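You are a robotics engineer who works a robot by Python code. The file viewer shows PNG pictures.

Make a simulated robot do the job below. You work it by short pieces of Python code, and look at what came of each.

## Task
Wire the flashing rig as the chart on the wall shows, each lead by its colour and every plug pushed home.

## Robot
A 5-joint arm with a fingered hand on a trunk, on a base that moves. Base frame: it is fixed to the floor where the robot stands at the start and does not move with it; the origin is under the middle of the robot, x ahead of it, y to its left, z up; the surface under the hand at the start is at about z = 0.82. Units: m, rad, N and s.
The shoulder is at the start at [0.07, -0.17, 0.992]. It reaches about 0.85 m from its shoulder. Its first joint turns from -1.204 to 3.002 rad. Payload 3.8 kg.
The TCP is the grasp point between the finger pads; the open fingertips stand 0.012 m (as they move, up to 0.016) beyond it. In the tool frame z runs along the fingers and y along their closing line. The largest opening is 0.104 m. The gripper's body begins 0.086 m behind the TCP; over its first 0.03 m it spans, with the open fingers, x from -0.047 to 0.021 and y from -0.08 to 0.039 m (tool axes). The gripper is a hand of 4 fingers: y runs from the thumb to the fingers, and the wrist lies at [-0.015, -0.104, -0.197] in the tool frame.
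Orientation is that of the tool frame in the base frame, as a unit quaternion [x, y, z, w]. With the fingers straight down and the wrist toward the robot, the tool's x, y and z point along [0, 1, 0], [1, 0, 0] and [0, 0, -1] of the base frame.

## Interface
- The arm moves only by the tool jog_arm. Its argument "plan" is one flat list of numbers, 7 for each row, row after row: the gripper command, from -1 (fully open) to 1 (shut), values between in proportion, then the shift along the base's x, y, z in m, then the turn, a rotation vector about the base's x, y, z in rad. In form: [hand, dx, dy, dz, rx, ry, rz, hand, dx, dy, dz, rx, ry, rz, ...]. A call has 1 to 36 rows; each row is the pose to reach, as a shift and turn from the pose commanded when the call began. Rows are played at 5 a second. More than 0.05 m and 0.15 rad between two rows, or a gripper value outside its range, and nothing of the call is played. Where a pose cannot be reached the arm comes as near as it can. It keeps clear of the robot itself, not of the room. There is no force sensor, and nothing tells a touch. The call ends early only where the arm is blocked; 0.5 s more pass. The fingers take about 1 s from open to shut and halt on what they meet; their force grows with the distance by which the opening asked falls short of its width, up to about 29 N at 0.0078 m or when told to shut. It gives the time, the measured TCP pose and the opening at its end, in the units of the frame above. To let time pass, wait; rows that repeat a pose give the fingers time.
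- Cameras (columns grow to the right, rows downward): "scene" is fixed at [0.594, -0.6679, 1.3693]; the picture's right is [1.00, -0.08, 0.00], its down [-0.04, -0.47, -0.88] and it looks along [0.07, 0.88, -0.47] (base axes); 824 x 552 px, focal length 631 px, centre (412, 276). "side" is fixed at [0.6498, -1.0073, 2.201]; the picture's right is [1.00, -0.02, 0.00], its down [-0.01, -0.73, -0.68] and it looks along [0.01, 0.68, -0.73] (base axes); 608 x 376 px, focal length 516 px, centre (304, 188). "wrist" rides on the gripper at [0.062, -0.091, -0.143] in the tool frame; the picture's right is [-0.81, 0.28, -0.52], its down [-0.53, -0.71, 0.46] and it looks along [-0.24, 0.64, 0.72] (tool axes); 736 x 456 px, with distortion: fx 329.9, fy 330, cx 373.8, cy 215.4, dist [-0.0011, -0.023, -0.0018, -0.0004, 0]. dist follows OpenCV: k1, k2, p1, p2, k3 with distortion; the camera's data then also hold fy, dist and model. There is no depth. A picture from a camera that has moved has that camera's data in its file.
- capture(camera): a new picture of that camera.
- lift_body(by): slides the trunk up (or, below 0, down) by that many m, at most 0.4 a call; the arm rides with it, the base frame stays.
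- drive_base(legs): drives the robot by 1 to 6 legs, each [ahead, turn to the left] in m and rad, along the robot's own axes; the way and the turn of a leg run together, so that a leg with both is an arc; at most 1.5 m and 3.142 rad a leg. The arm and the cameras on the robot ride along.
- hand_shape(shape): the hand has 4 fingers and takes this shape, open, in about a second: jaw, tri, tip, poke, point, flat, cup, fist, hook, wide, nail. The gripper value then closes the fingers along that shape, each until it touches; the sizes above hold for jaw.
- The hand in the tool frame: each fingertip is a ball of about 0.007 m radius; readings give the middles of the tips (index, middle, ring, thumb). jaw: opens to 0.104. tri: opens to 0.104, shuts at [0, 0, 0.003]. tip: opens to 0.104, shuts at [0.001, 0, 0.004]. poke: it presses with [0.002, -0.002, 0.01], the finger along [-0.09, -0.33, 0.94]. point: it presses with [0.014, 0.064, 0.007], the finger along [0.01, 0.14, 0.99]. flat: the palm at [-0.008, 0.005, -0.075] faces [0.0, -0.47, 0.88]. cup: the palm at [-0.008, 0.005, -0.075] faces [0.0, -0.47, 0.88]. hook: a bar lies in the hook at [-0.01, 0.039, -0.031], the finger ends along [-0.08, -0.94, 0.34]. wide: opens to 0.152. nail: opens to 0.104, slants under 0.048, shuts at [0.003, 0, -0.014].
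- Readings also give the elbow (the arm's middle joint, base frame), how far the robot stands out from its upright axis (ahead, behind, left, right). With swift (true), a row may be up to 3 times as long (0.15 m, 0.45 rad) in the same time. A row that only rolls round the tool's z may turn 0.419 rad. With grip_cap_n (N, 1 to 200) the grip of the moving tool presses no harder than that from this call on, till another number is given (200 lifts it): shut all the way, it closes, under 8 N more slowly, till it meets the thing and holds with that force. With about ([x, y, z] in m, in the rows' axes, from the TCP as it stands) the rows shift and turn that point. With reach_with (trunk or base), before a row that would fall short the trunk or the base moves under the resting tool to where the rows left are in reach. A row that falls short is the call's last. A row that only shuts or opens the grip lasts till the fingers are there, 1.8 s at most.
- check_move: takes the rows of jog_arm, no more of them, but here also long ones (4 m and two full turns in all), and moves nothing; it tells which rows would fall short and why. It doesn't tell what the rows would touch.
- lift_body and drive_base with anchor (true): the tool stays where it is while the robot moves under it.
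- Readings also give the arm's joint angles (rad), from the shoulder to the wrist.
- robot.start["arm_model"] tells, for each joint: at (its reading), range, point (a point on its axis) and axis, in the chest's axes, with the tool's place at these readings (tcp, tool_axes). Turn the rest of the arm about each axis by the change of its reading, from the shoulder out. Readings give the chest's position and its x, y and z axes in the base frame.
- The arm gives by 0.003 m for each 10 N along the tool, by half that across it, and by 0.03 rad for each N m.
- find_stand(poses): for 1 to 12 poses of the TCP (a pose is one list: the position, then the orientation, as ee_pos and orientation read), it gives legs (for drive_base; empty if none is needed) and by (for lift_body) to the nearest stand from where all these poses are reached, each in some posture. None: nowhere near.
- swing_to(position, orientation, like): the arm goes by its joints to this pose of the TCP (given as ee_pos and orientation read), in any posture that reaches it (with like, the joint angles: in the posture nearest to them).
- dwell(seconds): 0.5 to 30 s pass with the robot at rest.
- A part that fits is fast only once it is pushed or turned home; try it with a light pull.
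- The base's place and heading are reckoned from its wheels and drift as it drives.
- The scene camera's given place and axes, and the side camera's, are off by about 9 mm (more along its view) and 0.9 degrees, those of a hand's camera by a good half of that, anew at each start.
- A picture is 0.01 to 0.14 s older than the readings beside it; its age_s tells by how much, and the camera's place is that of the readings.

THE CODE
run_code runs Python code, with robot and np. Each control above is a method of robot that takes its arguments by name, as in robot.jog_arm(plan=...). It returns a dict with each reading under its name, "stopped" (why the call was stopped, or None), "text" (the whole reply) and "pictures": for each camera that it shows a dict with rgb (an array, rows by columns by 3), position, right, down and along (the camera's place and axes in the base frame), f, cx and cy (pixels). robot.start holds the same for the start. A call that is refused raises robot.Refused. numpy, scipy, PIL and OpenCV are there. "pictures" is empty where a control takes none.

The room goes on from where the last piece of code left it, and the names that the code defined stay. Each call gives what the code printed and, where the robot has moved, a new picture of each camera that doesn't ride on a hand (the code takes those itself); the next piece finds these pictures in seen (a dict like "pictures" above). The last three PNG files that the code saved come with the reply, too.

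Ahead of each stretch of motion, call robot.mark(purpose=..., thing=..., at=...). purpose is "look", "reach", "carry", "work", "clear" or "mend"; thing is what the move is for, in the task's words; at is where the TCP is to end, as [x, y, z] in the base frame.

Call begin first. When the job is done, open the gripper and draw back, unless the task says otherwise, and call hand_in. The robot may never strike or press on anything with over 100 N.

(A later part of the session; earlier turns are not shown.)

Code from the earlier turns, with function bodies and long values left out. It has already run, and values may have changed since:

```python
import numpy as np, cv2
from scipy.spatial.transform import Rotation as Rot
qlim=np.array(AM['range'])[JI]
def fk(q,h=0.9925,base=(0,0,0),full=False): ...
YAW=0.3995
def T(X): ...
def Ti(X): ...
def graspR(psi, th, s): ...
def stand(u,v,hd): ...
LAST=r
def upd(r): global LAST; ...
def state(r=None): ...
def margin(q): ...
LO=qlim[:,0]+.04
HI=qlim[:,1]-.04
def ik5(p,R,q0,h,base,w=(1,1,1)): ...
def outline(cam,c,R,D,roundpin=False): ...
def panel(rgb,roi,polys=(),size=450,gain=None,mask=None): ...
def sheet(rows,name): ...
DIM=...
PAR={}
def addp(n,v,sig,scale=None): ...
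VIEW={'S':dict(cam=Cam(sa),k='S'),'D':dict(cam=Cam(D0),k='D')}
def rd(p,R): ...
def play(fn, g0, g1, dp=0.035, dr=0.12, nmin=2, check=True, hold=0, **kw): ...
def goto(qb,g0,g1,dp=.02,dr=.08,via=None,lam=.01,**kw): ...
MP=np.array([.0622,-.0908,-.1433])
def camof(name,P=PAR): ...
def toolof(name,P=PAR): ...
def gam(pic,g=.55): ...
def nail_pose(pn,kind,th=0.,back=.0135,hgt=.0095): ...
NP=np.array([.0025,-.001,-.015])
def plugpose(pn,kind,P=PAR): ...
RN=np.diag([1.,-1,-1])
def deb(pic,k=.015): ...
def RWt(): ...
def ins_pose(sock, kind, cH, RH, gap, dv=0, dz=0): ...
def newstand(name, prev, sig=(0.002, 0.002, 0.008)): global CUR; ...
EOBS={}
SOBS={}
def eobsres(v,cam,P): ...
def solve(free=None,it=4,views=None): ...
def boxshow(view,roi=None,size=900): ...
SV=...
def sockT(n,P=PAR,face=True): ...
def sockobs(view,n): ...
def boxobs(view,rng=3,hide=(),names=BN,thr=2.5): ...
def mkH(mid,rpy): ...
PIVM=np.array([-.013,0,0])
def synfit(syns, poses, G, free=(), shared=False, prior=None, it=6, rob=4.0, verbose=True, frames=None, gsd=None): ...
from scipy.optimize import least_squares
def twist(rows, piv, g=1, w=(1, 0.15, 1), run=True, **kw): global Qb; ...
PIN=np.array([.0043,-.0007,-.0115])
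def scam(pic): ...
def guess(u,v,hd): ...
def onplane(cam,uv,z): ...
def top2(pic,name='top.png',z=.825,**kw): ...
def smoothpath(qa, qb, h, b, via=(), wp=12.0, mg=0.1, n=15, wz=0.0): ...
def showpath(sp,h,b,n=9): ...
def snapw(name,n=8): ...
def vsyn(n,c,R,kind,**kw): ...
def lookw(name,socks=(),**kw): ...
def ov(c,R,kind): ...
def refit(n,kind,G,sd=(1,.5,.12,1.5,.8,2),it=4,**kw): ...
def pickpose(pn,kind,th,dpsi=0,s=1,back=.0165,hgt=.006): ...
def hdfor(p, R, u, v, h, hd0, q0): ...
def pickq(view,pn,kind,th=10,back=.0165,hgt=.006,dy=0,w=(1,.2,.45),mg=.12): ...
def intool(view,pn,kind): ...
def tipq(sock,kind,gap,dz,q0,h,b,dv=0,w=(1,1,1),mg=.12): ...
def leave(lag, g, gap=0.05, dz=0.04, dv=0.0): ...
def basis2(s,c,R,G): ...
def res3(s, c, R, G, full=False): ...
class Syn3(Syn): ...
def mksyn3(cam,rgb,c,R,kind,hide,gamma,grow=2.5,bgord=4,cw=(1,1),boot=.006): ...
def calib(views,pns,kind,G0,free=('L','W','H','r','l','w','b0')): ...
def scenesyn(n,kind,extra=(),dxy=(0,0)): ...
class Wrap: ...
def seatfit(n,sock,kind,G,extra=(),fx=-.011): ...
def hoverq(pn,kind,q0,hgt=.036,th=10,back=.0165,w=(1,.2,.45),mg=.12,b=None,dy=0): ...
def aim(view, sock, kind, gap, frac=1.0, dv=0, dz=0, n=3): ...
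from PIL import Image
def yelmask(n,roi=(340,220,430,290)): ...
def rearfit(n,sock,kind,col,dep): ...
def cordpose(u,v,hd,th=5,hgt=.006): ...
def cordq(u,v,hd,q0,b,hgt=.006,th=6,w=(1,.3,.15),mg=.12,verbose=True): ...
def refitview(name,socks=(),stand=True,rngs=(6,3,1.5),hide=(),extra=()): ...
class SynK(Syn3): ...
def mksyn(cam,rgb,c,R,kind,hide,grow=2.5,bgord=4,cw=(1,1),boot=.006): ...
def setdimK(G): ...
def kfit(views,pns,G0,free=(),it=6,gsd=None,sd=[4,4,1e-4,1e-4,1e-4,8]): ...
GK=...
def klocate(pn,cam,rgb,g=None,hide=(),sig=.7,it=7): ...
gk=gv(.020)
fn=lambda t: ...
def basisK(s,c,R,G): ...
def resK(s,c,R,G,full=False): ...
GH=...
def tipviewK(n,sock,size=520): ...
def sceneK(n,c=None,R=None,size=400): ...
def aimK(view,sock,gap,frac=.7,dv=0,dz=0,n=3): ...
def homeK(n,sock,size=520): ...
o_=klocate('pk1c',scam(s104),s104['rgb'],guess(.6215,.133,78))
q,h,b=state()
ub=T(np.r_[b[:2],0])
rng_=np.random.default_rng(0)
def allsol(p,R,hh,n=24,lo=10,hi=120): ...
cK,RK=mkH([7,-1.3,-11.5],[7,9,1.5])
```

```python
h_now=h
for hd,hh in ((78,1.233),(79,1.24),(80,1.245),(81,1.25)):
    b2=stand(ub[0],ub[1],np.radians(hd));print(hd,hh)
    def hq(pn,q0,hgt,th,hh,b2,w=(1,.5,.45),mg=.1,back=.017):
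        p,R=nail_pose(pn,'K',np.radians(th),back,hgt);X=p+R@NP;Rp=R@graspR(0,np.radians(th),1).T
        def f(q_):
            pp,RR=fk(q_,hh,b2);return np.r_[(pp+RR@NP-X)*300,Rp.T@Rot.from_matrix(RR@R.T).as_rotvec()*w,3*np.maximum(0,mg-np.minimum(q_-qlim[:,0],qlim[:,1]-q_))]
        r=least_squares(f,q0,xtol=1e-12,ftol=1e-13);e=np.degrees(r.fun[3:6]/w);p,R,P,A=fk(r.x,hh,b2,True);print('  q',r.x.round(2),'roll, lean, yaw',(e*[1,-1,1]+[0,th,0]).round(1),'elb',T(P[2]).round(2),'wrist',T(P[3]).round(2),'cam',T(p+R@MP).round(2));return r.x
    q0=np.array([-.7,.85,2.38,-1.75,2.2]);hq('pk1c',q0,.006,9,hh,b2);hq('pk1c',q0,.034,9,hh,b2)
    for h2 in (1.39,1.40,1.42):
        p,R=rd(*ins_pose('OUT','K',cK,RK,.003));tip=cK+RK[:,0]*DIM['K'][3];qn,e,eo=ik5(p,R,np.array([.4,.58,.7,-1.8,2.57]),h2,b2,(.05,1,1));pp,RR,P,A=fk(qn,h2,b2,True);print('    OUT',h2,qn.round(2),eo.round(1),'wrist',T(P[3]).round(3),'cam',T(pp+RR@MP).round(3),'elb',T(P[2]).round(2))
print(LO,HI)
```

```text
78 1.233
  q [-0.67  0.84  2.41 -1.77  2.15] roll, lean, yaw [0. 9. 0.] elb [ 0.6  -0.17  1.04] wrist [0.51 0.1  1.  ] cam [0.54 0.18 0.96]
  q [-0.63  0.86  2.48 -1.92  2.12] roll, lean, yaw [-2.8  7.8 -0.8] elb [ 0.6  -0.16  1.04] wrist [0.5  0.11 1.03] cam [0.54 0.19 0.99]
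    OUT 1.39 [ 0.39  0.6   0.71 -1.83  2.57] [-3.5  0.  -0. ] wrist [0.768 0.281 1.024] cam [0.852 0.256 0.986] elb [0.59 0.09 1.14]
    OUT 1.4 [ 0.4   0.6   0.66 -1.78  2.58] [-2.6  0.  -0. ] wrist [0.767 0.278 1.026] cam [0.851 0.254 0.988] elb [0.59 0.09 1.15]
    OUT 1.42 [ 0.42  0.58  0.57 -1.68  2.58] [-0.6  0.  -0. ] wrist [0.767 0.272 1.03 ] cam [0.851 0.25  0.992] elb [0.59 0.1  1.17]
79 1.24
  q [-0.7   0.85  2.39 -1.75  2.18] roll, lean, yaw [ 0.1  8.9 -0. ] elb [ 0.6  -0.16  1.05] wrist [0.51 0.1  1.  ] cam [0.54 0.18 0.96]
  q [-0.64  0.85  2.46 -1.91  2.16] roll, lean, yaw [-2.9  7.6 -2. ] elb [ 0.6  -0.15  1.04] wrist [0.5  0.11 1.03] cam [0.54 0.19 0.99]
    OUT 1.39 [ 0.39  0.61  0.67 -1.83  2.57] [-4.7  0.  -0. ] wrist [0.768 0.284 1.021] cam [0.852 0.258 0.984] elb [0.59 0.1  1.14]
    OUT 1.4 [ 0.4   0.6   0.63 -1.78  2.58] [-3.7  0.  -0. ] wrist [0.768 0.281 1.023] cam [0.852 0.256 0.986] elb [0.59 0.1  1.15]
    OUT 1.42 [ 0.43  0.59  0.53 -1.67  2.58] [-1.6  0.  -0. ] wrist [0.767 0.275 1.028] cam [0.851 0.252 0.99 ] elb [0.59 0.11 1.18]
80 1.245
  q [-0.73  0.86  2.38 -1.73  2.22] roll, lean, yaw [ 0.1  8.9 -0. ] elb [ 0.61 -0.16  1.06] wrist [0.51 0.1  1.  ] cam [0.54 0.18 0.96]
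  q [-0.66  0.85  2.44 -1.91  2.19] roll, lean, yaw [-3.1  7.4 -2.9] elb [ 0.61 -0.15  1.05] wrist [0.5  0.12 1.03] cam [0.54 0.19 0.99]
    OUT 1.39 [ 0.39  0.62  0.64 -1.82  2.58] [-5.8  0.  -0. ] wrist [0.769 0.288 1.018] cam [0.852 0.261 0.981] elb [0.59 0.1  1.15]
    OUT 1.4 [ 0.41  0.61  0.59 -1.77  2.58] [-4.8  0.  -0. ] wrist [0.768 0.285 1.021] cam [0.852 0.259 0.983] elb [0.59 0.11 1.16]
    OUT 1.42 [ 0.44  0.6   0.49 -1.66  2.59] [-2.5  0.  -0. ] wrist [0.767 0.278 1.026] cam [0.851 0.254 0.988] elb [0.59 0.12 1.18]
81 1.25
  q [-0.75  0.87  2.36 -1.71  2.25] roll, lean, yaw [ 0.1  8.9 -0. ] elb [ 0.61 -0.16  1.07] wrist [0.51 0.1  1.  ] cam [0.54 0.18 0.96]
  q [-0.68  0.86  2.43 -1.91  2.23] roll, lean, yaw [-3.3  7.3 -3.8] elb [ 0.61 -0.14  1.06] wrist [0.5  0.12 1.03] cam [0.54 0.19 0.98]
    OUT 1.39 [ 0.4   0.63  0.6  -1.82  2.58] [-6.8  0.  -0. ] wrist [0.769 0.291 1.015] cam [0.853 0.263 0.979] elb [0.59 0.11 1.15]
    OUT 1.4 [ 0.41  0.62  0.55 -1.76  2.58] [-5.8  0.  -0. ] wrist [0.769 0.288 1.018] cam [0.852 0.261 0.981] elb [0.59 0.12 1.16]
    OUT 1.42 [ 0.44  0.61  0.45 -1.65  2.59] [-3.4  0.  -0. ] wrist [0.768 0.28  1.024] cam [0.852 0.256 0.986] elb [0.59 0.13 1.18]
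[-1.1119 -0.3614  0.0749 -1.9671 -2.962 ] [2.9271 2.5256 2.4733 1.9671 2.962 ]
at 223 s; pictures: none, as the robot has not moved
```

```python
q,h,b=state();hh=1.243;b2=stand(ub[0],ub[1],np.radians(79.2))
qpk=hq('pk1c',np.array([-.7,.85,2.38,-1.75,2.2]),.006,9,hh,b2);qh=hq('pk1c',qpk,.034,9,hh,b2)
pa=fk(q,h,b)[0];pb=fk(qh,h,b)[0];print(T(pa),T(pb))
sp=smoothpath(q,qh,h,b);showpath(sp,h,b,5)
robot.mark(purpose='reach',thing='black plug for OUT',at=[float(x) for x in fk(qpk,hh,b2)[0]])
r=play(lambda t: fk(sp(t),h,b),gk,gk,.03,.12)
r=upd(robot.drive_base(legs=[[0,float(b2[2]-b[2])]]));print(r['stopped'],r['stands out'])
newstand('st16','st15',(.002,.002,.006))
q,h,b=state();print(q.round(2),h,np.degrees(b[2]-YAW),T(fk(q,h,b)[0]))
dz=fk(qh,hh,b2)[0][2]-np.array(LAST['ee_pos'])[2];print(dz);assert -.17<dz<-.14 and np.abs(q-qh).max()<.05
r=upd(robot.lift_body(by=float(dz)));print(r['stopped'],r['ee_pos'],r['chest position'])
snapw('w105')
Image.fromarray(np.uint8(np.clip(w105['rgb'],0,255))).resize((1472,912),Image.LANCZOS).save('a.png')
```

```text
q [-0.7   0.84  2.38 -1.74  2.18] roll, lean, yaw [ 0.2  8.7 -0. ] elb [ 0.6  -0.16  1.05] wrist [0.51 0.1  1.01] cam [0.54 0.18 0.96]
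  q [-0.64  0.85  2.45 -1.91  2.16] roll, lean, yaw [-2.7  7.4 -2.4] elb [ 0.6  -0.15  1.05] wrist [0.5  0.11 1.03] cam [0.54 0.19 0.99]
[0.7707 0.0533 0.8821] [0.6467 0.0285 0.9967]
[-0.07  0.58  1.55 -1.9   2.67] [0.771 0.053 0.882] z [ 0.33  0.04 -0.94] hd 5 wrist [0.68 0.15 1.06] cam [0.77 0.14 1.04] elb [ 0.55 -0.1   1.11]
[-0.21  0.62  1.78 -1.9   2.54] [0.748 0.049 0.903] z [ 0.28  0.1  -0.95] hd 19 wrist [0.64 0.12 1.09] cam [0.73 0.14 1.06] elb [ 0.55 -0.14  1.12]
[-0.36  0.68  2.01 -1.9   2.41] [0.719 0.043 0.93 ] z [ 0.23  0.13 -0.97] hd 33 wrist [0.61 0.1  1.11] cam [0.69 0.13 1.08] elb [ 0.55 -0.18  1.14]
[-0.5   0.75  2.23 -1.9   2.28] [0.685 0.036 0.961] z [ 0.16  0.13 -0.98] hd 48 wrist [0.57 0.07 1.15] cam [0.64 0.12 1.11] elb [ 0.55 -0.21  1.17]
[-0.64  0.85  2.45 -1.91  2.16] [0.647 0.028 0.997] z [ 0.1   0.09 -0.99] hd 64 wrist [0.53 0.04 1.18] cam [0.58 0.11 1.14] elb [ 0.57 -0.24  1.2 ]
11 rows; stopped None err mm (bench axes) [-0.2589 -1.8114 -0.7556] deg 0.52 gap 0.0197 h 1.3993
None [0.298, 0.272, 0.309, 0.504]
[-0.65  0.85  2.45 -1.91  2.15] 1.3993 79.13266465697954 [0.6225 0.1246 0.9963]
-0.15564441400660667
None [0.5241, 0.357, 0.8418] [0.1906, 0.0464, 1.2455]
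at 230 s; pictures: scene, side, a.png
```

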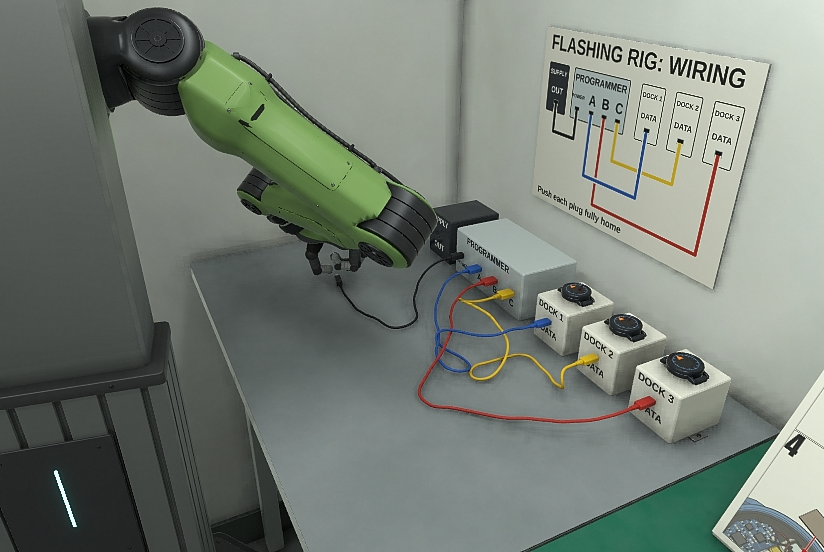

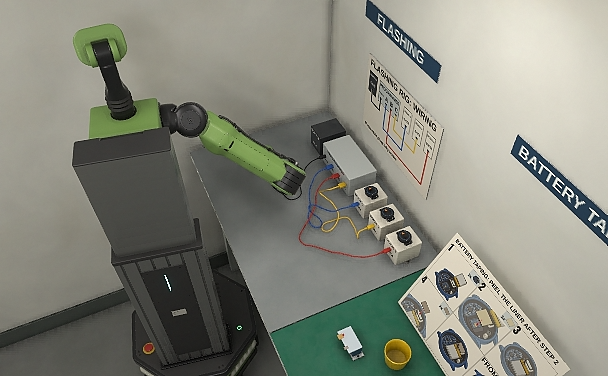

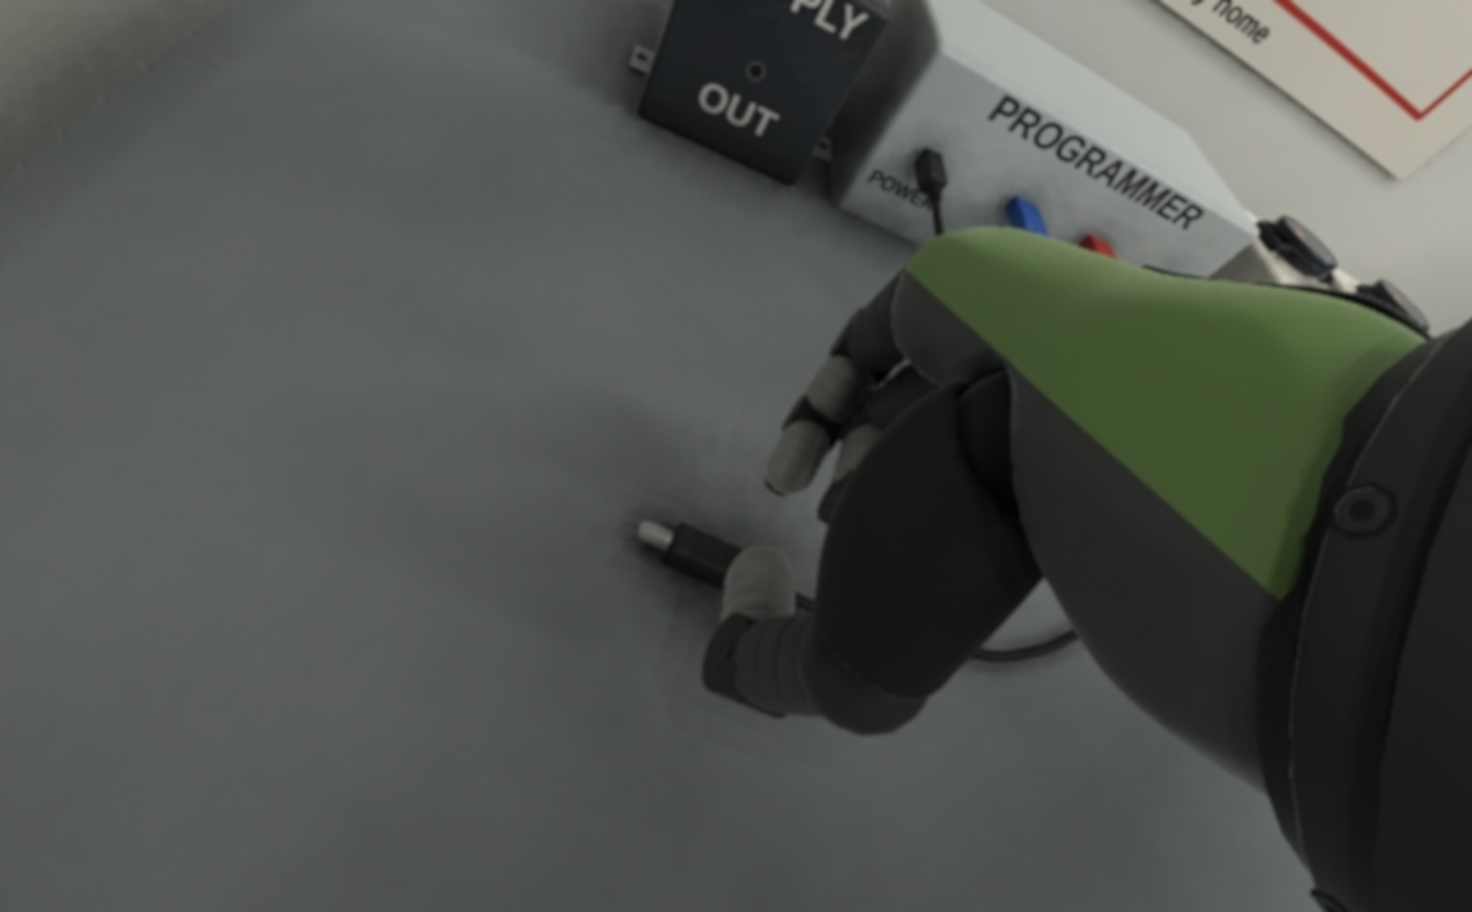

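```python
def refitview(name,socks=(),stand=True,rngs=(6,3,1.5),hide=(),extra=()):
    SV[name]=list(socks);vs=[v for v in VIEW if VIEW[v].get('st')==VIEW[name]['st']]
    for rng in rngs:
        EOBS[name]=boxobs(name,rng,hide)
        if rng<4: SOBS[name]={s_:sockobs(name,s_)[0] for s_ in socks}
        SD=solve([VIEW[name]['st']]*stand+['n'+v for v in vs]+list(extra),3,vs)
    e=eobsres(name,camof(name),PAR);print(name,'drift',(PAR[VIEW[name]['st']]*1e3).round(1),'noise',(PAR['n'+name]*1e3).round(1),'edges',len(e),np.sqrt(np.mean(e**2)).round(2),{s_:(camof(name)(RWt()@sockT(s_))[0]-sockobs(name,s_)[0]).round(2) for s_ in socks})
refitview('w105',['OUT'],rngs=(8,4,2,1.5))
addp('pk1cw',PAR['pk1c'].copy(),[.01,.01,.2])
_,ims=kfit(['w105'],['pk1cw'],GK,it=8)
_,ims=kfit(['w105'],['pk1cw'],GK,it=4)
cam=camof('w105');c,R=plugpose('pk1cw','K');uv=cam(c-R[:,0]*.008)[0]
sheet([ims[0][:2]+[panel(gam(deb(w105),.6),np.r_[uv-[50,30],uv+[50,30]].round().astype(int),outline(cam,c,R,DIM['K'],True),260)]],'a.png')
qg=pickq('w105','pk1cw','K',th=9,back=.017,w=(1,.4,.45),mg=.1)
q,h,b=state();print(q.round(2),h,T(fk(qg,h,b)[0]-fk(q,h,b)[0]))
```

```text
w105 drift [-0.1 -2.   4.2] noise [ 0.  -0.1  0.1  0.3 -0.6  0.3] edges 83 0.61 {'OUT': array([-0.08, -0.01])}
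mid [519.99 361.48 826.65] tip [515.4  383.61 826.65] rpy [ 113.6 -139.6   -0. ] sd [0.11 0.06 0.   0.   0.   0.42] rms 2.2
pk1cw [0.6198 0.1317 0.8266] 78.8
mid [519.95 361.47 826.65] tip [515.41 383.61 826.65] rpy [ 113.8 -139.5   -0. ] sd [0.11 0.06 0.   0.   0.   0.42] rms 2.23
pk1cw [0.6198 0.1317 0.8266] 78.7
q [-0.69  0.84  2.37 -1.74  2.16] roll, lean, yaw [ 0.3  8.4 -0. ] tcp z 0.8129
[-0.65  0.85  2.45 -1.91  2.15] 1.2455 [-0.      0.0019 -0.0296]
at 230 s; pictures: a.png
```

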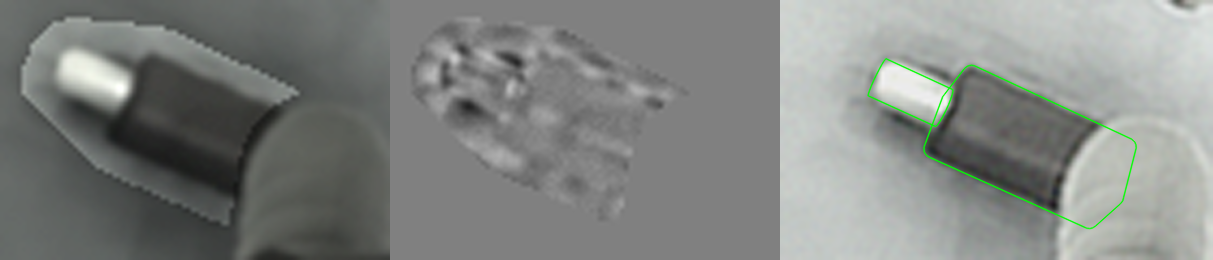

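```python
r=goto(qg,gk,gk,dp=.009)
snapw('w106');addp('pk1cww',PAR['pk1cw'].copy(),[.01,.01,.2])
_,ims=kfit(['w106'],['pk1cww'],GK,it=7)
c_,R_=intool('w106','pk1cww','K');print(LAST['ee_pos'],LAST['fingertips'])
Image.fromarray(np.uint8(np.clip(gam(w106,.7)[180:380,270:500],0,255))).resize((920,800),Image.LANCZOS).save('a.png')
```

```text
6 rows; stopped None err mm (bench axes) [ 1.296  -0.3175  0.8347] deg 0.19 gap 0.021 h 1.2457
mid [521.02 362.36 826.65] tip [516.23 384.44 826.65] rpy [ 113.  -140.1   -0. ] sd [0.11 0.06 0.   0.   0.   0.38] rms 2.97
pk1cww [0.6211 0.1322 0.8266] 79.4
plug in tool: mid [  6.26  -0.32 -11.98] rpy [-0.1  8.3  0.8]
[0.5241, 0.3588, 0.8137] [[0.002, 0.018, -0.0141], [-0.009, -0.0039, -0.047], [-0.0253, -0.0067, -0.0549], [0.0027, -0.0173, -0.0151]]
at 231 s; pictures: scene, side, a.png
```

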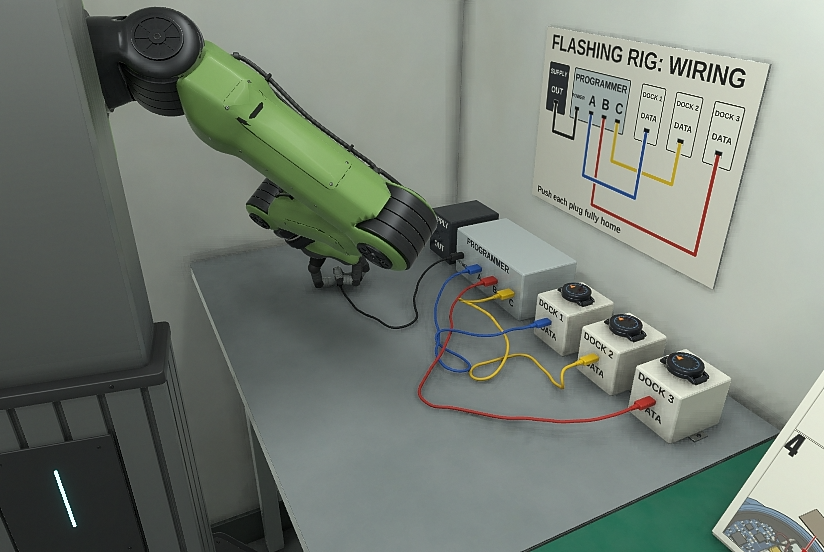

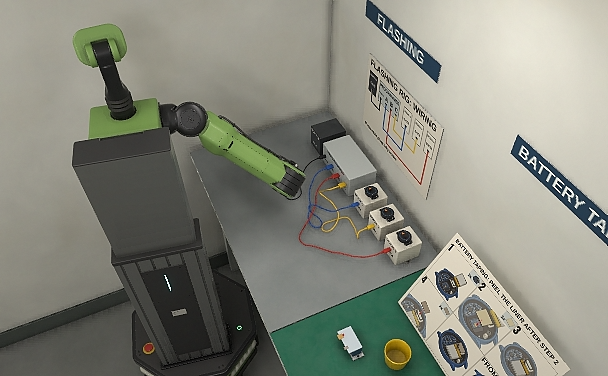

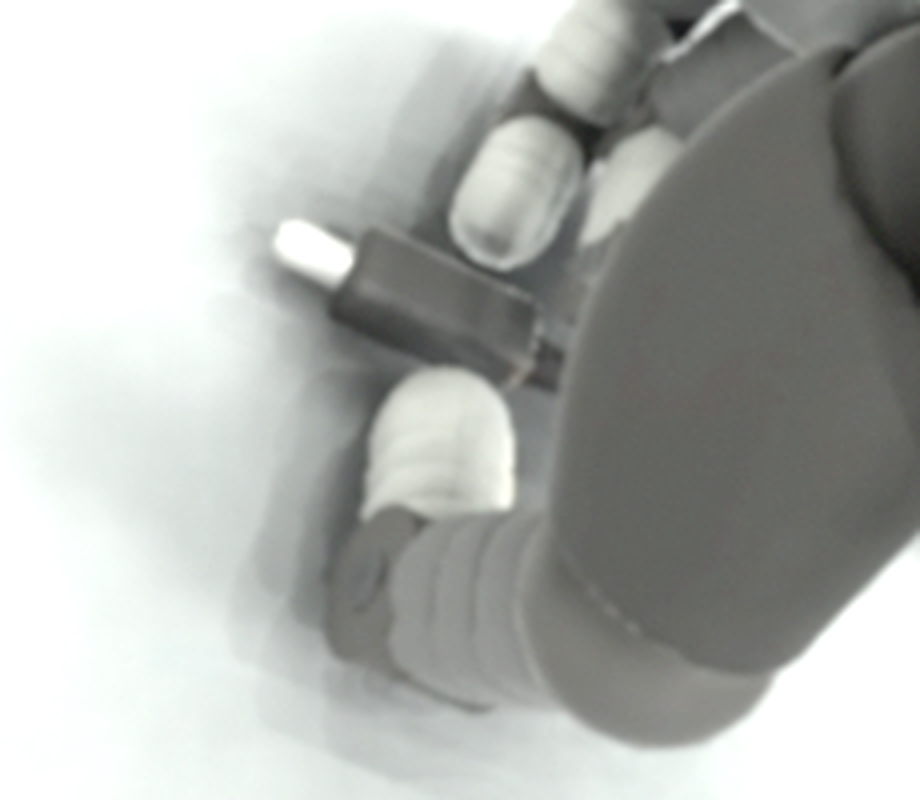

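```python
r=upd(robot.jog_arm(plan=[1,0,0,0,0,0,0],grip_cap_n=5));print(r['stopped'],r['finger_gap'],r['fingertips'],r['ee_pos'])
KIND,COL='K','k';cH,RH=c_,R_
snapw('w107')
assert .006<r['finger_gap']<.016
p0=np.array(LAST['ee_pos'])
robot.mark(purpose='carry',thing='black plug for OUT',at=[float(x) for x in p0+[0,0,.19]])
twist([(0,0,6,0,0,0),(0,0,14,0,0,0)],PIN,w=(1,.3,.3),grip_cap_n=24)
snapw('w108')
addp('pk1cc',PAR['pk1cww'].copy(),[.01,.01,.2])
ps=[plugpose('pk1cc','K')];sy6=vsyn('w107',*ps[0],'K',bgord=5)
out,_=synfit([sy6],ps,GK,prior=(np.zeros(6),[3,3,.3,6,1,8]),it=7,verbose=False)
p,R=toolof('w107');c6,R6=R.T@(out[0][0]-p),R.T@out[0][1];print('w107 on bench',((c6+R6@PIVM)*1e3).round(2),np.degrees(Rot.from_matrix(RN.T@R6).as_rotvec()).round(1))
cH,RH=mkH([6.8,-1.2,-11.2],[6,8.5,1.5])
c1,R1=refit('w108','K',GH,sd=(2,2,2,6,4,6),it=8)
sheet([[panel(gam(deb(p_),.6),[310,205,418,300],o_,460) for p_,o_ in ((w107,[]),(w108,[]),(w108,ov(c1,R1,'K')))],sceneK('w108',*(lambda p,R:(p+R@c1,R@R1))(*toolof('w108')))],'a.png')
```

```text
None 0.0128 [[0.0034, 0.0124, -0.0139], [-0.0094, -0.0042, -0.0482], [-0.0253, -0.0067, -0.0549], [0.0023, -0.0131, -0.0142]] [0.5221, 0.356, 0.8121]
last row: turn [ 0.  -1.3 -0. ] q [-0.69  0.86  2.42 -1.79  2.18] margin 0.1
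stopped None gap 0.0066 [0.004, 0.0099, -0.0137] [0.0025, -0.0123, -0.0152]
w107 on bench [  6.64   0.45 -13.3 ] [-3.8  8.6  3.7]
mid [  6.49  -0.75 -11.79] tip [28.58 -1.91 -8.1 ] rpy [0.8 9.5 2.9] sd [0.19 0.32 0.45 2.54 1.15 0.89] rms 2.07
at 233 s; pictures: scene, side, a.png
```

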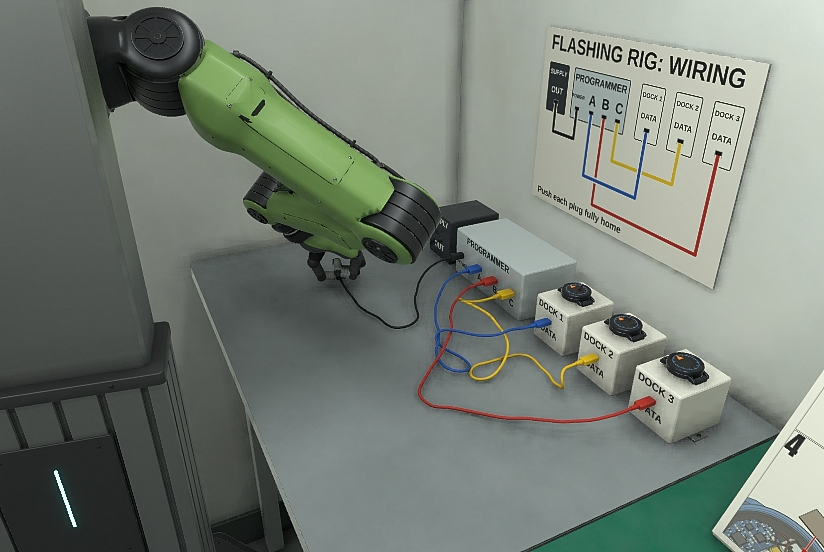

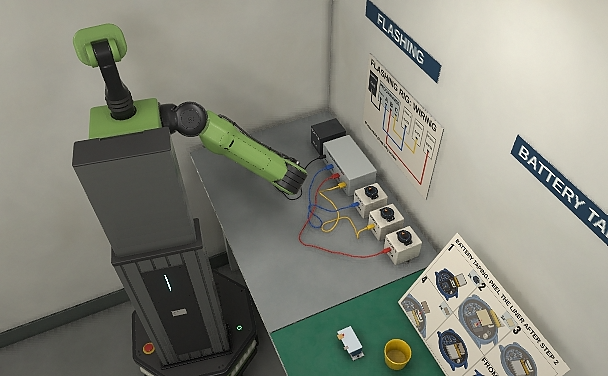

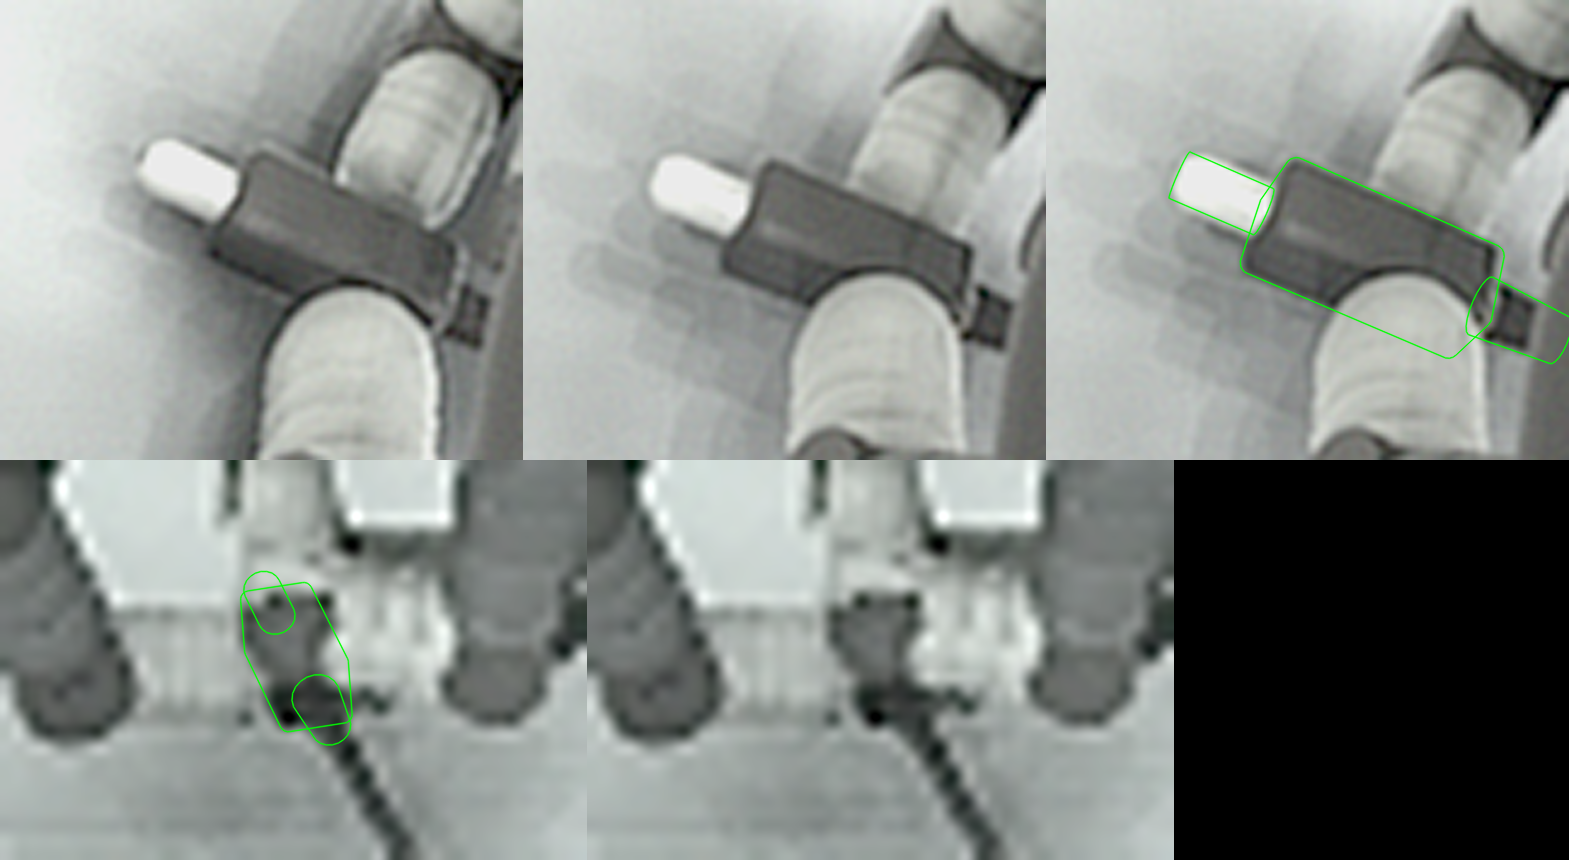

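```python
cH,RH=mkH([6.5,-.8,-11.8],[5,9.3,2.5])
q,h,b=state();h2=1.415
p,R=rd(*ins_pose('OUT','K',cH,RH,.003));qi,e,eo=ik5(p,R,np.array([.4,.58,.6,-1.7,2.57]),h2,b,(.05,1,1));print(qi.round(2),eo.round(1))
for g in (.04,.02,-.015):
    p,R=rd(*ins_pose('OUT','K',cH,RH,g));q_,e,eo=ik5(p,R,qi,h2,b,(.05,1,1));print(g,q_.round(2),eo.round(1),T(fk(q_,h2,b,True)[2][3]).round(3))
qt=tipq('OUT','K',.04,.012,qi,h2,b,w=(.5,1,1))
sp=smoothpath(q,qt,h2,b,via=[Ti([.68,.135,.98]),Ti([.73,.14,.90])]);showpath(sp,h2,b,9)
r=upd(robot.lift_body(by=float(h2-h)));print(r['stopped'],r['ee_pos'],r['chest position'],r['finger_gap'],r['fingertips'])
snapw('w109')
c1,R1=refit('w109','K',GH,sd=(2,2,2,6,4,6),it=8)
sheet([[panel(gam(deb(p_),.6),[310,205,418,300],o_,460) for p_,o_ in ((w109,[]),(w109,ov(c1,R1,'K')))],sceneK('w109',*(lambda p,R:(p+R@c1,R@R1))(*toolof('w109')))],'a.png')
```

```text
[ 0.44  0.6   0.51 -1.68  2.6 ] [-4.  0. -0.]
0.04 [ 0.35  0.55  0.7  -1.84  2.66] [-7.3  0.  -0. ] [0.735 0.288 1.019]
0.02 [ 0.4   0.57  0.6  -1.76  2.63] [-5.7  0.  -0. ] [0.754 0.283 1.023]
-0.015 [ 0.5   0.62  0.4  -1.58  2.56] [-1.7 -0.   0. ] [0.787 0.27  1.032]
gap 0.04 q [ 0.35  0.56  0.72 -1.9   2.67] turn [-8.5 -0.2 -2.8]
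[-0.7   0.86  2.41 -1.78  2.18] [0.621 0.127 0.996] z [ 0.04  0.14 -0.99] hd 79 wrist [0.51 0.1  1.19] cam [0.54 0.18 1.15] elb [ 0.6  -0.16  1.23]
[-0.56  0.8   2.22 -1.84  2.24] [0.664 0.133 0.973] z [ 0.13  0.13 -0.98] hd 66 wrist [0.54 0.14 1.16] cam [0.59 0.21 1.12] elb [ 0.59 -0.14  1.2 ]
[-0.43  0.74  2.03 -1.86  2.3 ] [0.696 0.136 0.946] z [ 0.17  0.1  -0.98] hd 54 wrist [0.57 0.17 1.13] cam [0.63 0.23 1.09] elb [ 0.58 -0.11  1.17]
[-0.3   0.68  1.82 -1.87  2.36] [0.721 0.138 0.92 ] z [ 0.2   0.06 -0.98] hd 43 wrist [0.6  0.19 1.1 ] cam [0.68 0.24 1.06] elb [ 0.57 -0.08  1.15]
[-0.18  0.63  1.61 -1.88  2.42] [0.74  0.14  0.897] z [ 0.21  0.01 -0.98] hd 33 wrist [0.63 0.22 1.08] cam [0.71 0.25 1.04] elb [ 0.57 -0.05  1.14]
[-0.04  0.6   1.39 -1.89  2.48] [0.755 0.141 0.879] z [ 0.22 -0.05 -0.98] hd 23 wrist [0.66 0.24 1.06] cam [0.75 0.26 1.02] elb [ 0.57 -0.01  1.13]
[ 0.09  0.58  1.17 -1.9   2.55] [0.765 0.142 0.869] z [ 0.21 -0.12 -0.97] hd 13 wrist [0.69 0.26 1.04] cam [0.78 0.26 1.  ] elb [0.57 0.02 1.13]
[ 0.22  0.57  0.94 -1.91  2.61] [0.771 0.142 0.865] z [ 0.18 -0.19 -0.96] hd 4 wrist [0.72 0.28 1.03] cam [0.8  0.26 1.  ] elb [0.57 0.06 1.14]
[ 0.35  0.56  0.72 -1.9   2.67] [0.771 0.142 0.865] z [ 0.15 -0.24 -0.96] hd -4 wrist [0.74 0.29 1.03] cam [0.82 0.26 0.99] elb [0.57 0.1  1.15]
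None [0.5251, 0.3563, 0.9948] [0.1932, 0.046, 1.414] 0.0065 [[0.004, 0.0099, -0.0137], [-0.0088, -0.0029, -0.0569], [-0.0256, -0.0049, -0.066], [0.0025, -0.0123, -0.0152]]
mid [  7.11  -1.07 -12.38] tip [29.29 -3.27 -9.92] rpy [7.8 6.7 5.2] sd [0.08 0.13 0.19 1.34 0.41 0.34] rms 1.42
at 236 s; pictures: scene, side, a.png
```

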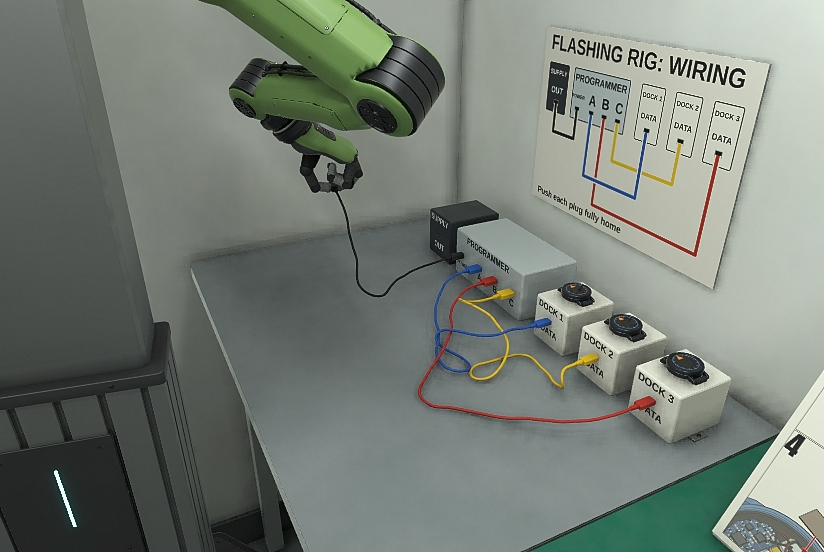

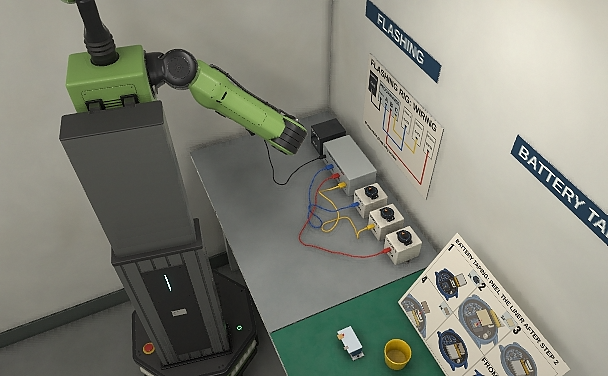

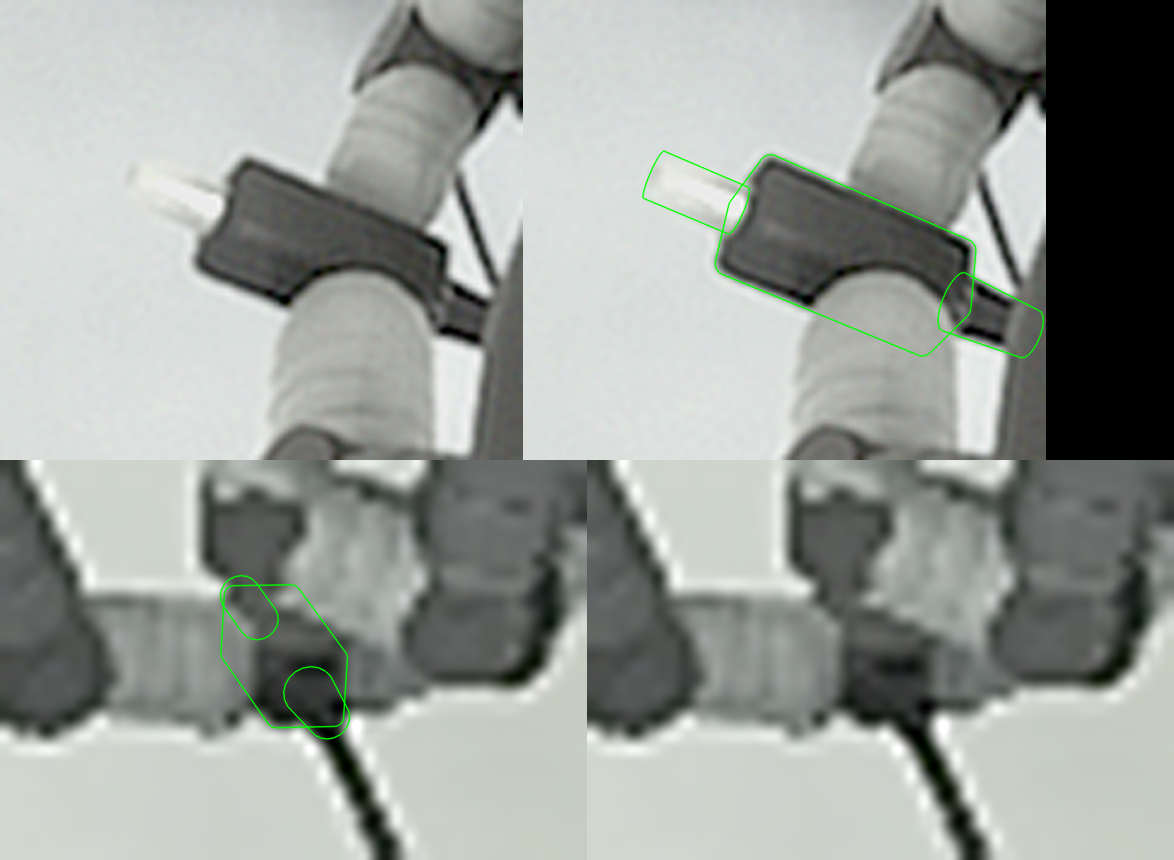

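```python
cH,RH=mkH([6.9,-.9,-12.0],[7,7.8,4.2])
q,h,b=state();ub=T(np.r_[b[:2],0])
for hd in (72,74,76):
    b2=stand(ub[0],ub[1],np.radians(hd));print(hd)
    for g in (.035,.003,-.015):
        p,R=rd(*ins_pose('OUT','K',cH,RH,g));q_,e,eo=ik5(p,R,qi,h,b2,(.05,1,1));pp,RR,P,A=fk(q_,h,b2,True);print('  ',g,q_.round(2),eo.round(1),T(P[3]).round(3),T(pp+RR@MP).round(3))
hd=73.5;b2=stand(ub[0],ub[1],np.radians(hd))
p,R=rd(*ins_pose('OUT','K',cH,RH,.003));qi,e,eo=ik5(p,R,qi,h,b2,(.05,1,1))
qt=tipq('OUT','K',.035,.012,qi,h,b2,w=(.7,1,1))
sp=smoothpath(q,qt,h,b2,via=[Ti([.68,.11,.98]),Ti([.73,.14,.90])]);showpath(sp,h,b2,9)
# left wall: foot line in the wrist picture w105
cam=camof('w105');print(T(onplane(cam,[[0,95],[60,50],[120,8]],PAR['zt'][0])).round(3))
cam=camof('w80');print(T(onplane(cam,[[440,5],[520,38],[590,72]],PAR['zt'][0])).round(3))
```

```text
72
   0.035 [ 0.36  0.49  0.84 -1.83  2.62] [ 3. -0.  0.] [0.742 0.262 1.039] [0.825 0.239 0.997]
   0.003 [ 0.45  0.53  0.68 -1.71  2.57] [ 4.9 -0.   0. ] [0.773 0.255 1.042] [0.856 0.234 1.   ]
   -0.015 [ 0.5   0.55  0.57 -1.63  2.54] [ 6.4 -0.   0. ] [0.791 0.25  1.045] [0.874 0.23  1.003]
74
   0.035 [ 0.37  0.51  0.78 -1.83  2.63] [ 0.4 -0.   0. ] [0.744 0.27  1.033] [0.826 0.245 0.992]
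   0.003 [ 0.46  0.55  0.62 -1.71  2.58] [ 2.6 -0.   0. ] [0.775 0.263 1.038] [0.857 0.239 0.997]
   -0.015 [ 0.51  0.57  0.51 -1.62  2.55] [ 4.4 -0.   0. ] [0.792 0.257 1.042] [0.874 0.235 1.   ]
76
   0.035 [ 0.38  0.53  0.72 -1.83  2.64] [-2.2  0.  -0. ] [0.745 0.278 1.027] [0.827 0.251 0.988]
   0.003 [ 0.47  0.57  0.55 -1.7   2.58] [ 0.5 -0.   0. ] [0.776 0.27  1.034] [0.858 0.244 0.993]
   -0.015 [ 0.53  0.59  0.43 -1.6   2.55] [2.7 0.  0. ] [0.793 0.263 1.038] [0.875 0.239 0.997]
gap 0.035 q [ 0.36  0.51  0.85 -1.89  2.63] turn [ 0.1 -0.1 -0. ]
[-0.7   0.87  2.41 -1.78  2.19] [0.637 0.082 0.995] z [ 0.06  0.14 -0.99] hd 73 wrist [0.52 0.07 1.19] cam [0.56 0.15 1.14] elb [ 0.59 -0.2   1.23]
[-0.54  0.78  2.25 -1.8   2.24] [0.67  0.103 0.974] z [ 0.11  0.18 -0.98] hd 61 wrist [0.55 0.1  1.16] cam [0.6  0.17 1.13] elb [ 0.58 -0.18  1.19]
[-0.4   0.7   2.07 -1.81  2.29] [0.697 0.117 0.949] z [ 0.15  0.19 -0.97] hd 50 wrist [0.58 0.14 1.14] cam [0.64 0.19 1.1 ] elb [ 0.57 -0.15  1.16]
[-0.27  0.64  1.88 -1.82  2.35] [0.719 0.128 0.923] z [ 0.17  0.17 -0.97] hd 40 wrist [0.61 0.16 1.11] cam [0.68 0.21 1.08] elb [ 0.56 -0.11  1.14]
[-0.15  0.59  1.68 -1.83  2.4 ] [0.738 0.135 0.901] z [ 0.19  0.13 -0.97] hd 30 wrist [0.64 0.19 1.09] cam [0.72 0.22 1.06] elb [ 0.56 -0.08  1.13]
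[-0.02  0.56  1.48 -1.85  2.46] [0.754 0.139 0.883] z [ 0.19  0.07 -0.98] hd 21 wrist [0.67 0.22 1.07] cam [0.75 0.23 1.04] elb [ 0.56 -0.04  1.13]
[ 0.11  0.54  1.27 -1.86  2.51] [0.767 0.141 0.871] z [ 0.18  0.01 -0.98] hd 12 wrist [0.69 0.24 1.06] cam [0.78 0.24 1.02] elb [ 0.56 -0.    1.13]
[ 0.24  0.52  1.06 -1.88  2.57] [0.775 0.142 0.866] z [ 0.17 -0.06 -0.98] hd 4 wrist [0.72 0.26 1.05] cam [0.81 0.24 1.01] elb [0.57 0.03 1.14]
[ 0.36  0.51  0.85 -1.89  2.63] [0.776 0.142 0.865] z [ 0.13 -0.12 -0.98] hd -4 wrist [0.74 0.27 1.04] cam [0.83 0.25 1.  ] elb [0.58 0.07 1.15]
[[0.673 0.334 0.821]
 [0.722 0.332 0.821]
 [0.788 0.329 0.821]]
[[0.673 0.335 0.821]
 [0.82  0.348 0.821]
 [0.982 0.345 0.821]]
at 236 s; pictures: none, as the robot has not moved
```

```python
q,h,b=state()
robot.mark(purpose='carry',thing='black plug for OUT',at=[float(x) for x in fk(qt,h,b2)[0]])
r=upd(robot.drive_base(legs=[[0,float(b2[2]-b[2])]]));print(r['stopped'],r['finger_gap'])
newstand('st17','st16',(.002,.002,.006))
q,h,b=state();print(np.degrees(b[2]-YAW),T(np.r_[b[:2],0]),h)
qt=tipq('OUT','K',.035,.012,qi,h,b,w=(.7,1,1))
sp=smoothpath(q,qt,h,b,via=[Ti([.67,.11,.96]),Ti([.72,.14,.885])])
r=play(lambda t: fk(sp(t),h,b),1,1,.025,.11)
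lookw('w110',['OUT'],rngs=(8,4,2,1.5))
print(LAST['fingertips'],LAST['stands out'])
Image.fromarray(np.uint8(np.clip(gam(w110,.7),0,255))).resize((1472,912),Image.LANCZOS).save('a.png')
Image.fromarray(boxshow('w110',None,700)).save('b.png')
```

```text
None 0.0065
73.55808857820219 [ 0.1941 -0.031   0.    ] 1.4129
gap 0.035 q [ 0.36  0.52  0.85 -1.89  2.63] turn [-0.1 -0.3 -0.1]
15 rows; stopped None err mm (bench axes) [-0.5968 -2.1166 -0.7478] deg 0.24 gap 0.0072 h 1.4125
w110 drift [-2.3  0.3  2.2] noise [-0.2  0.2  0.2  0.4 -1.5 -1.2] edges 167 0.78 {'OUT': array([3.67, 2.87])}
[[0.0036, 0.0101, -0.0138], [-0.0092, -0.002, -0.0591], [-0.0251, -0.0034, -0.0658], [0.0042, -0.0123, -0.0145]] [0.503, 0.272, 0.309, 0.536]
at 240 s; pictures: scene, side, a.png, b.png
```

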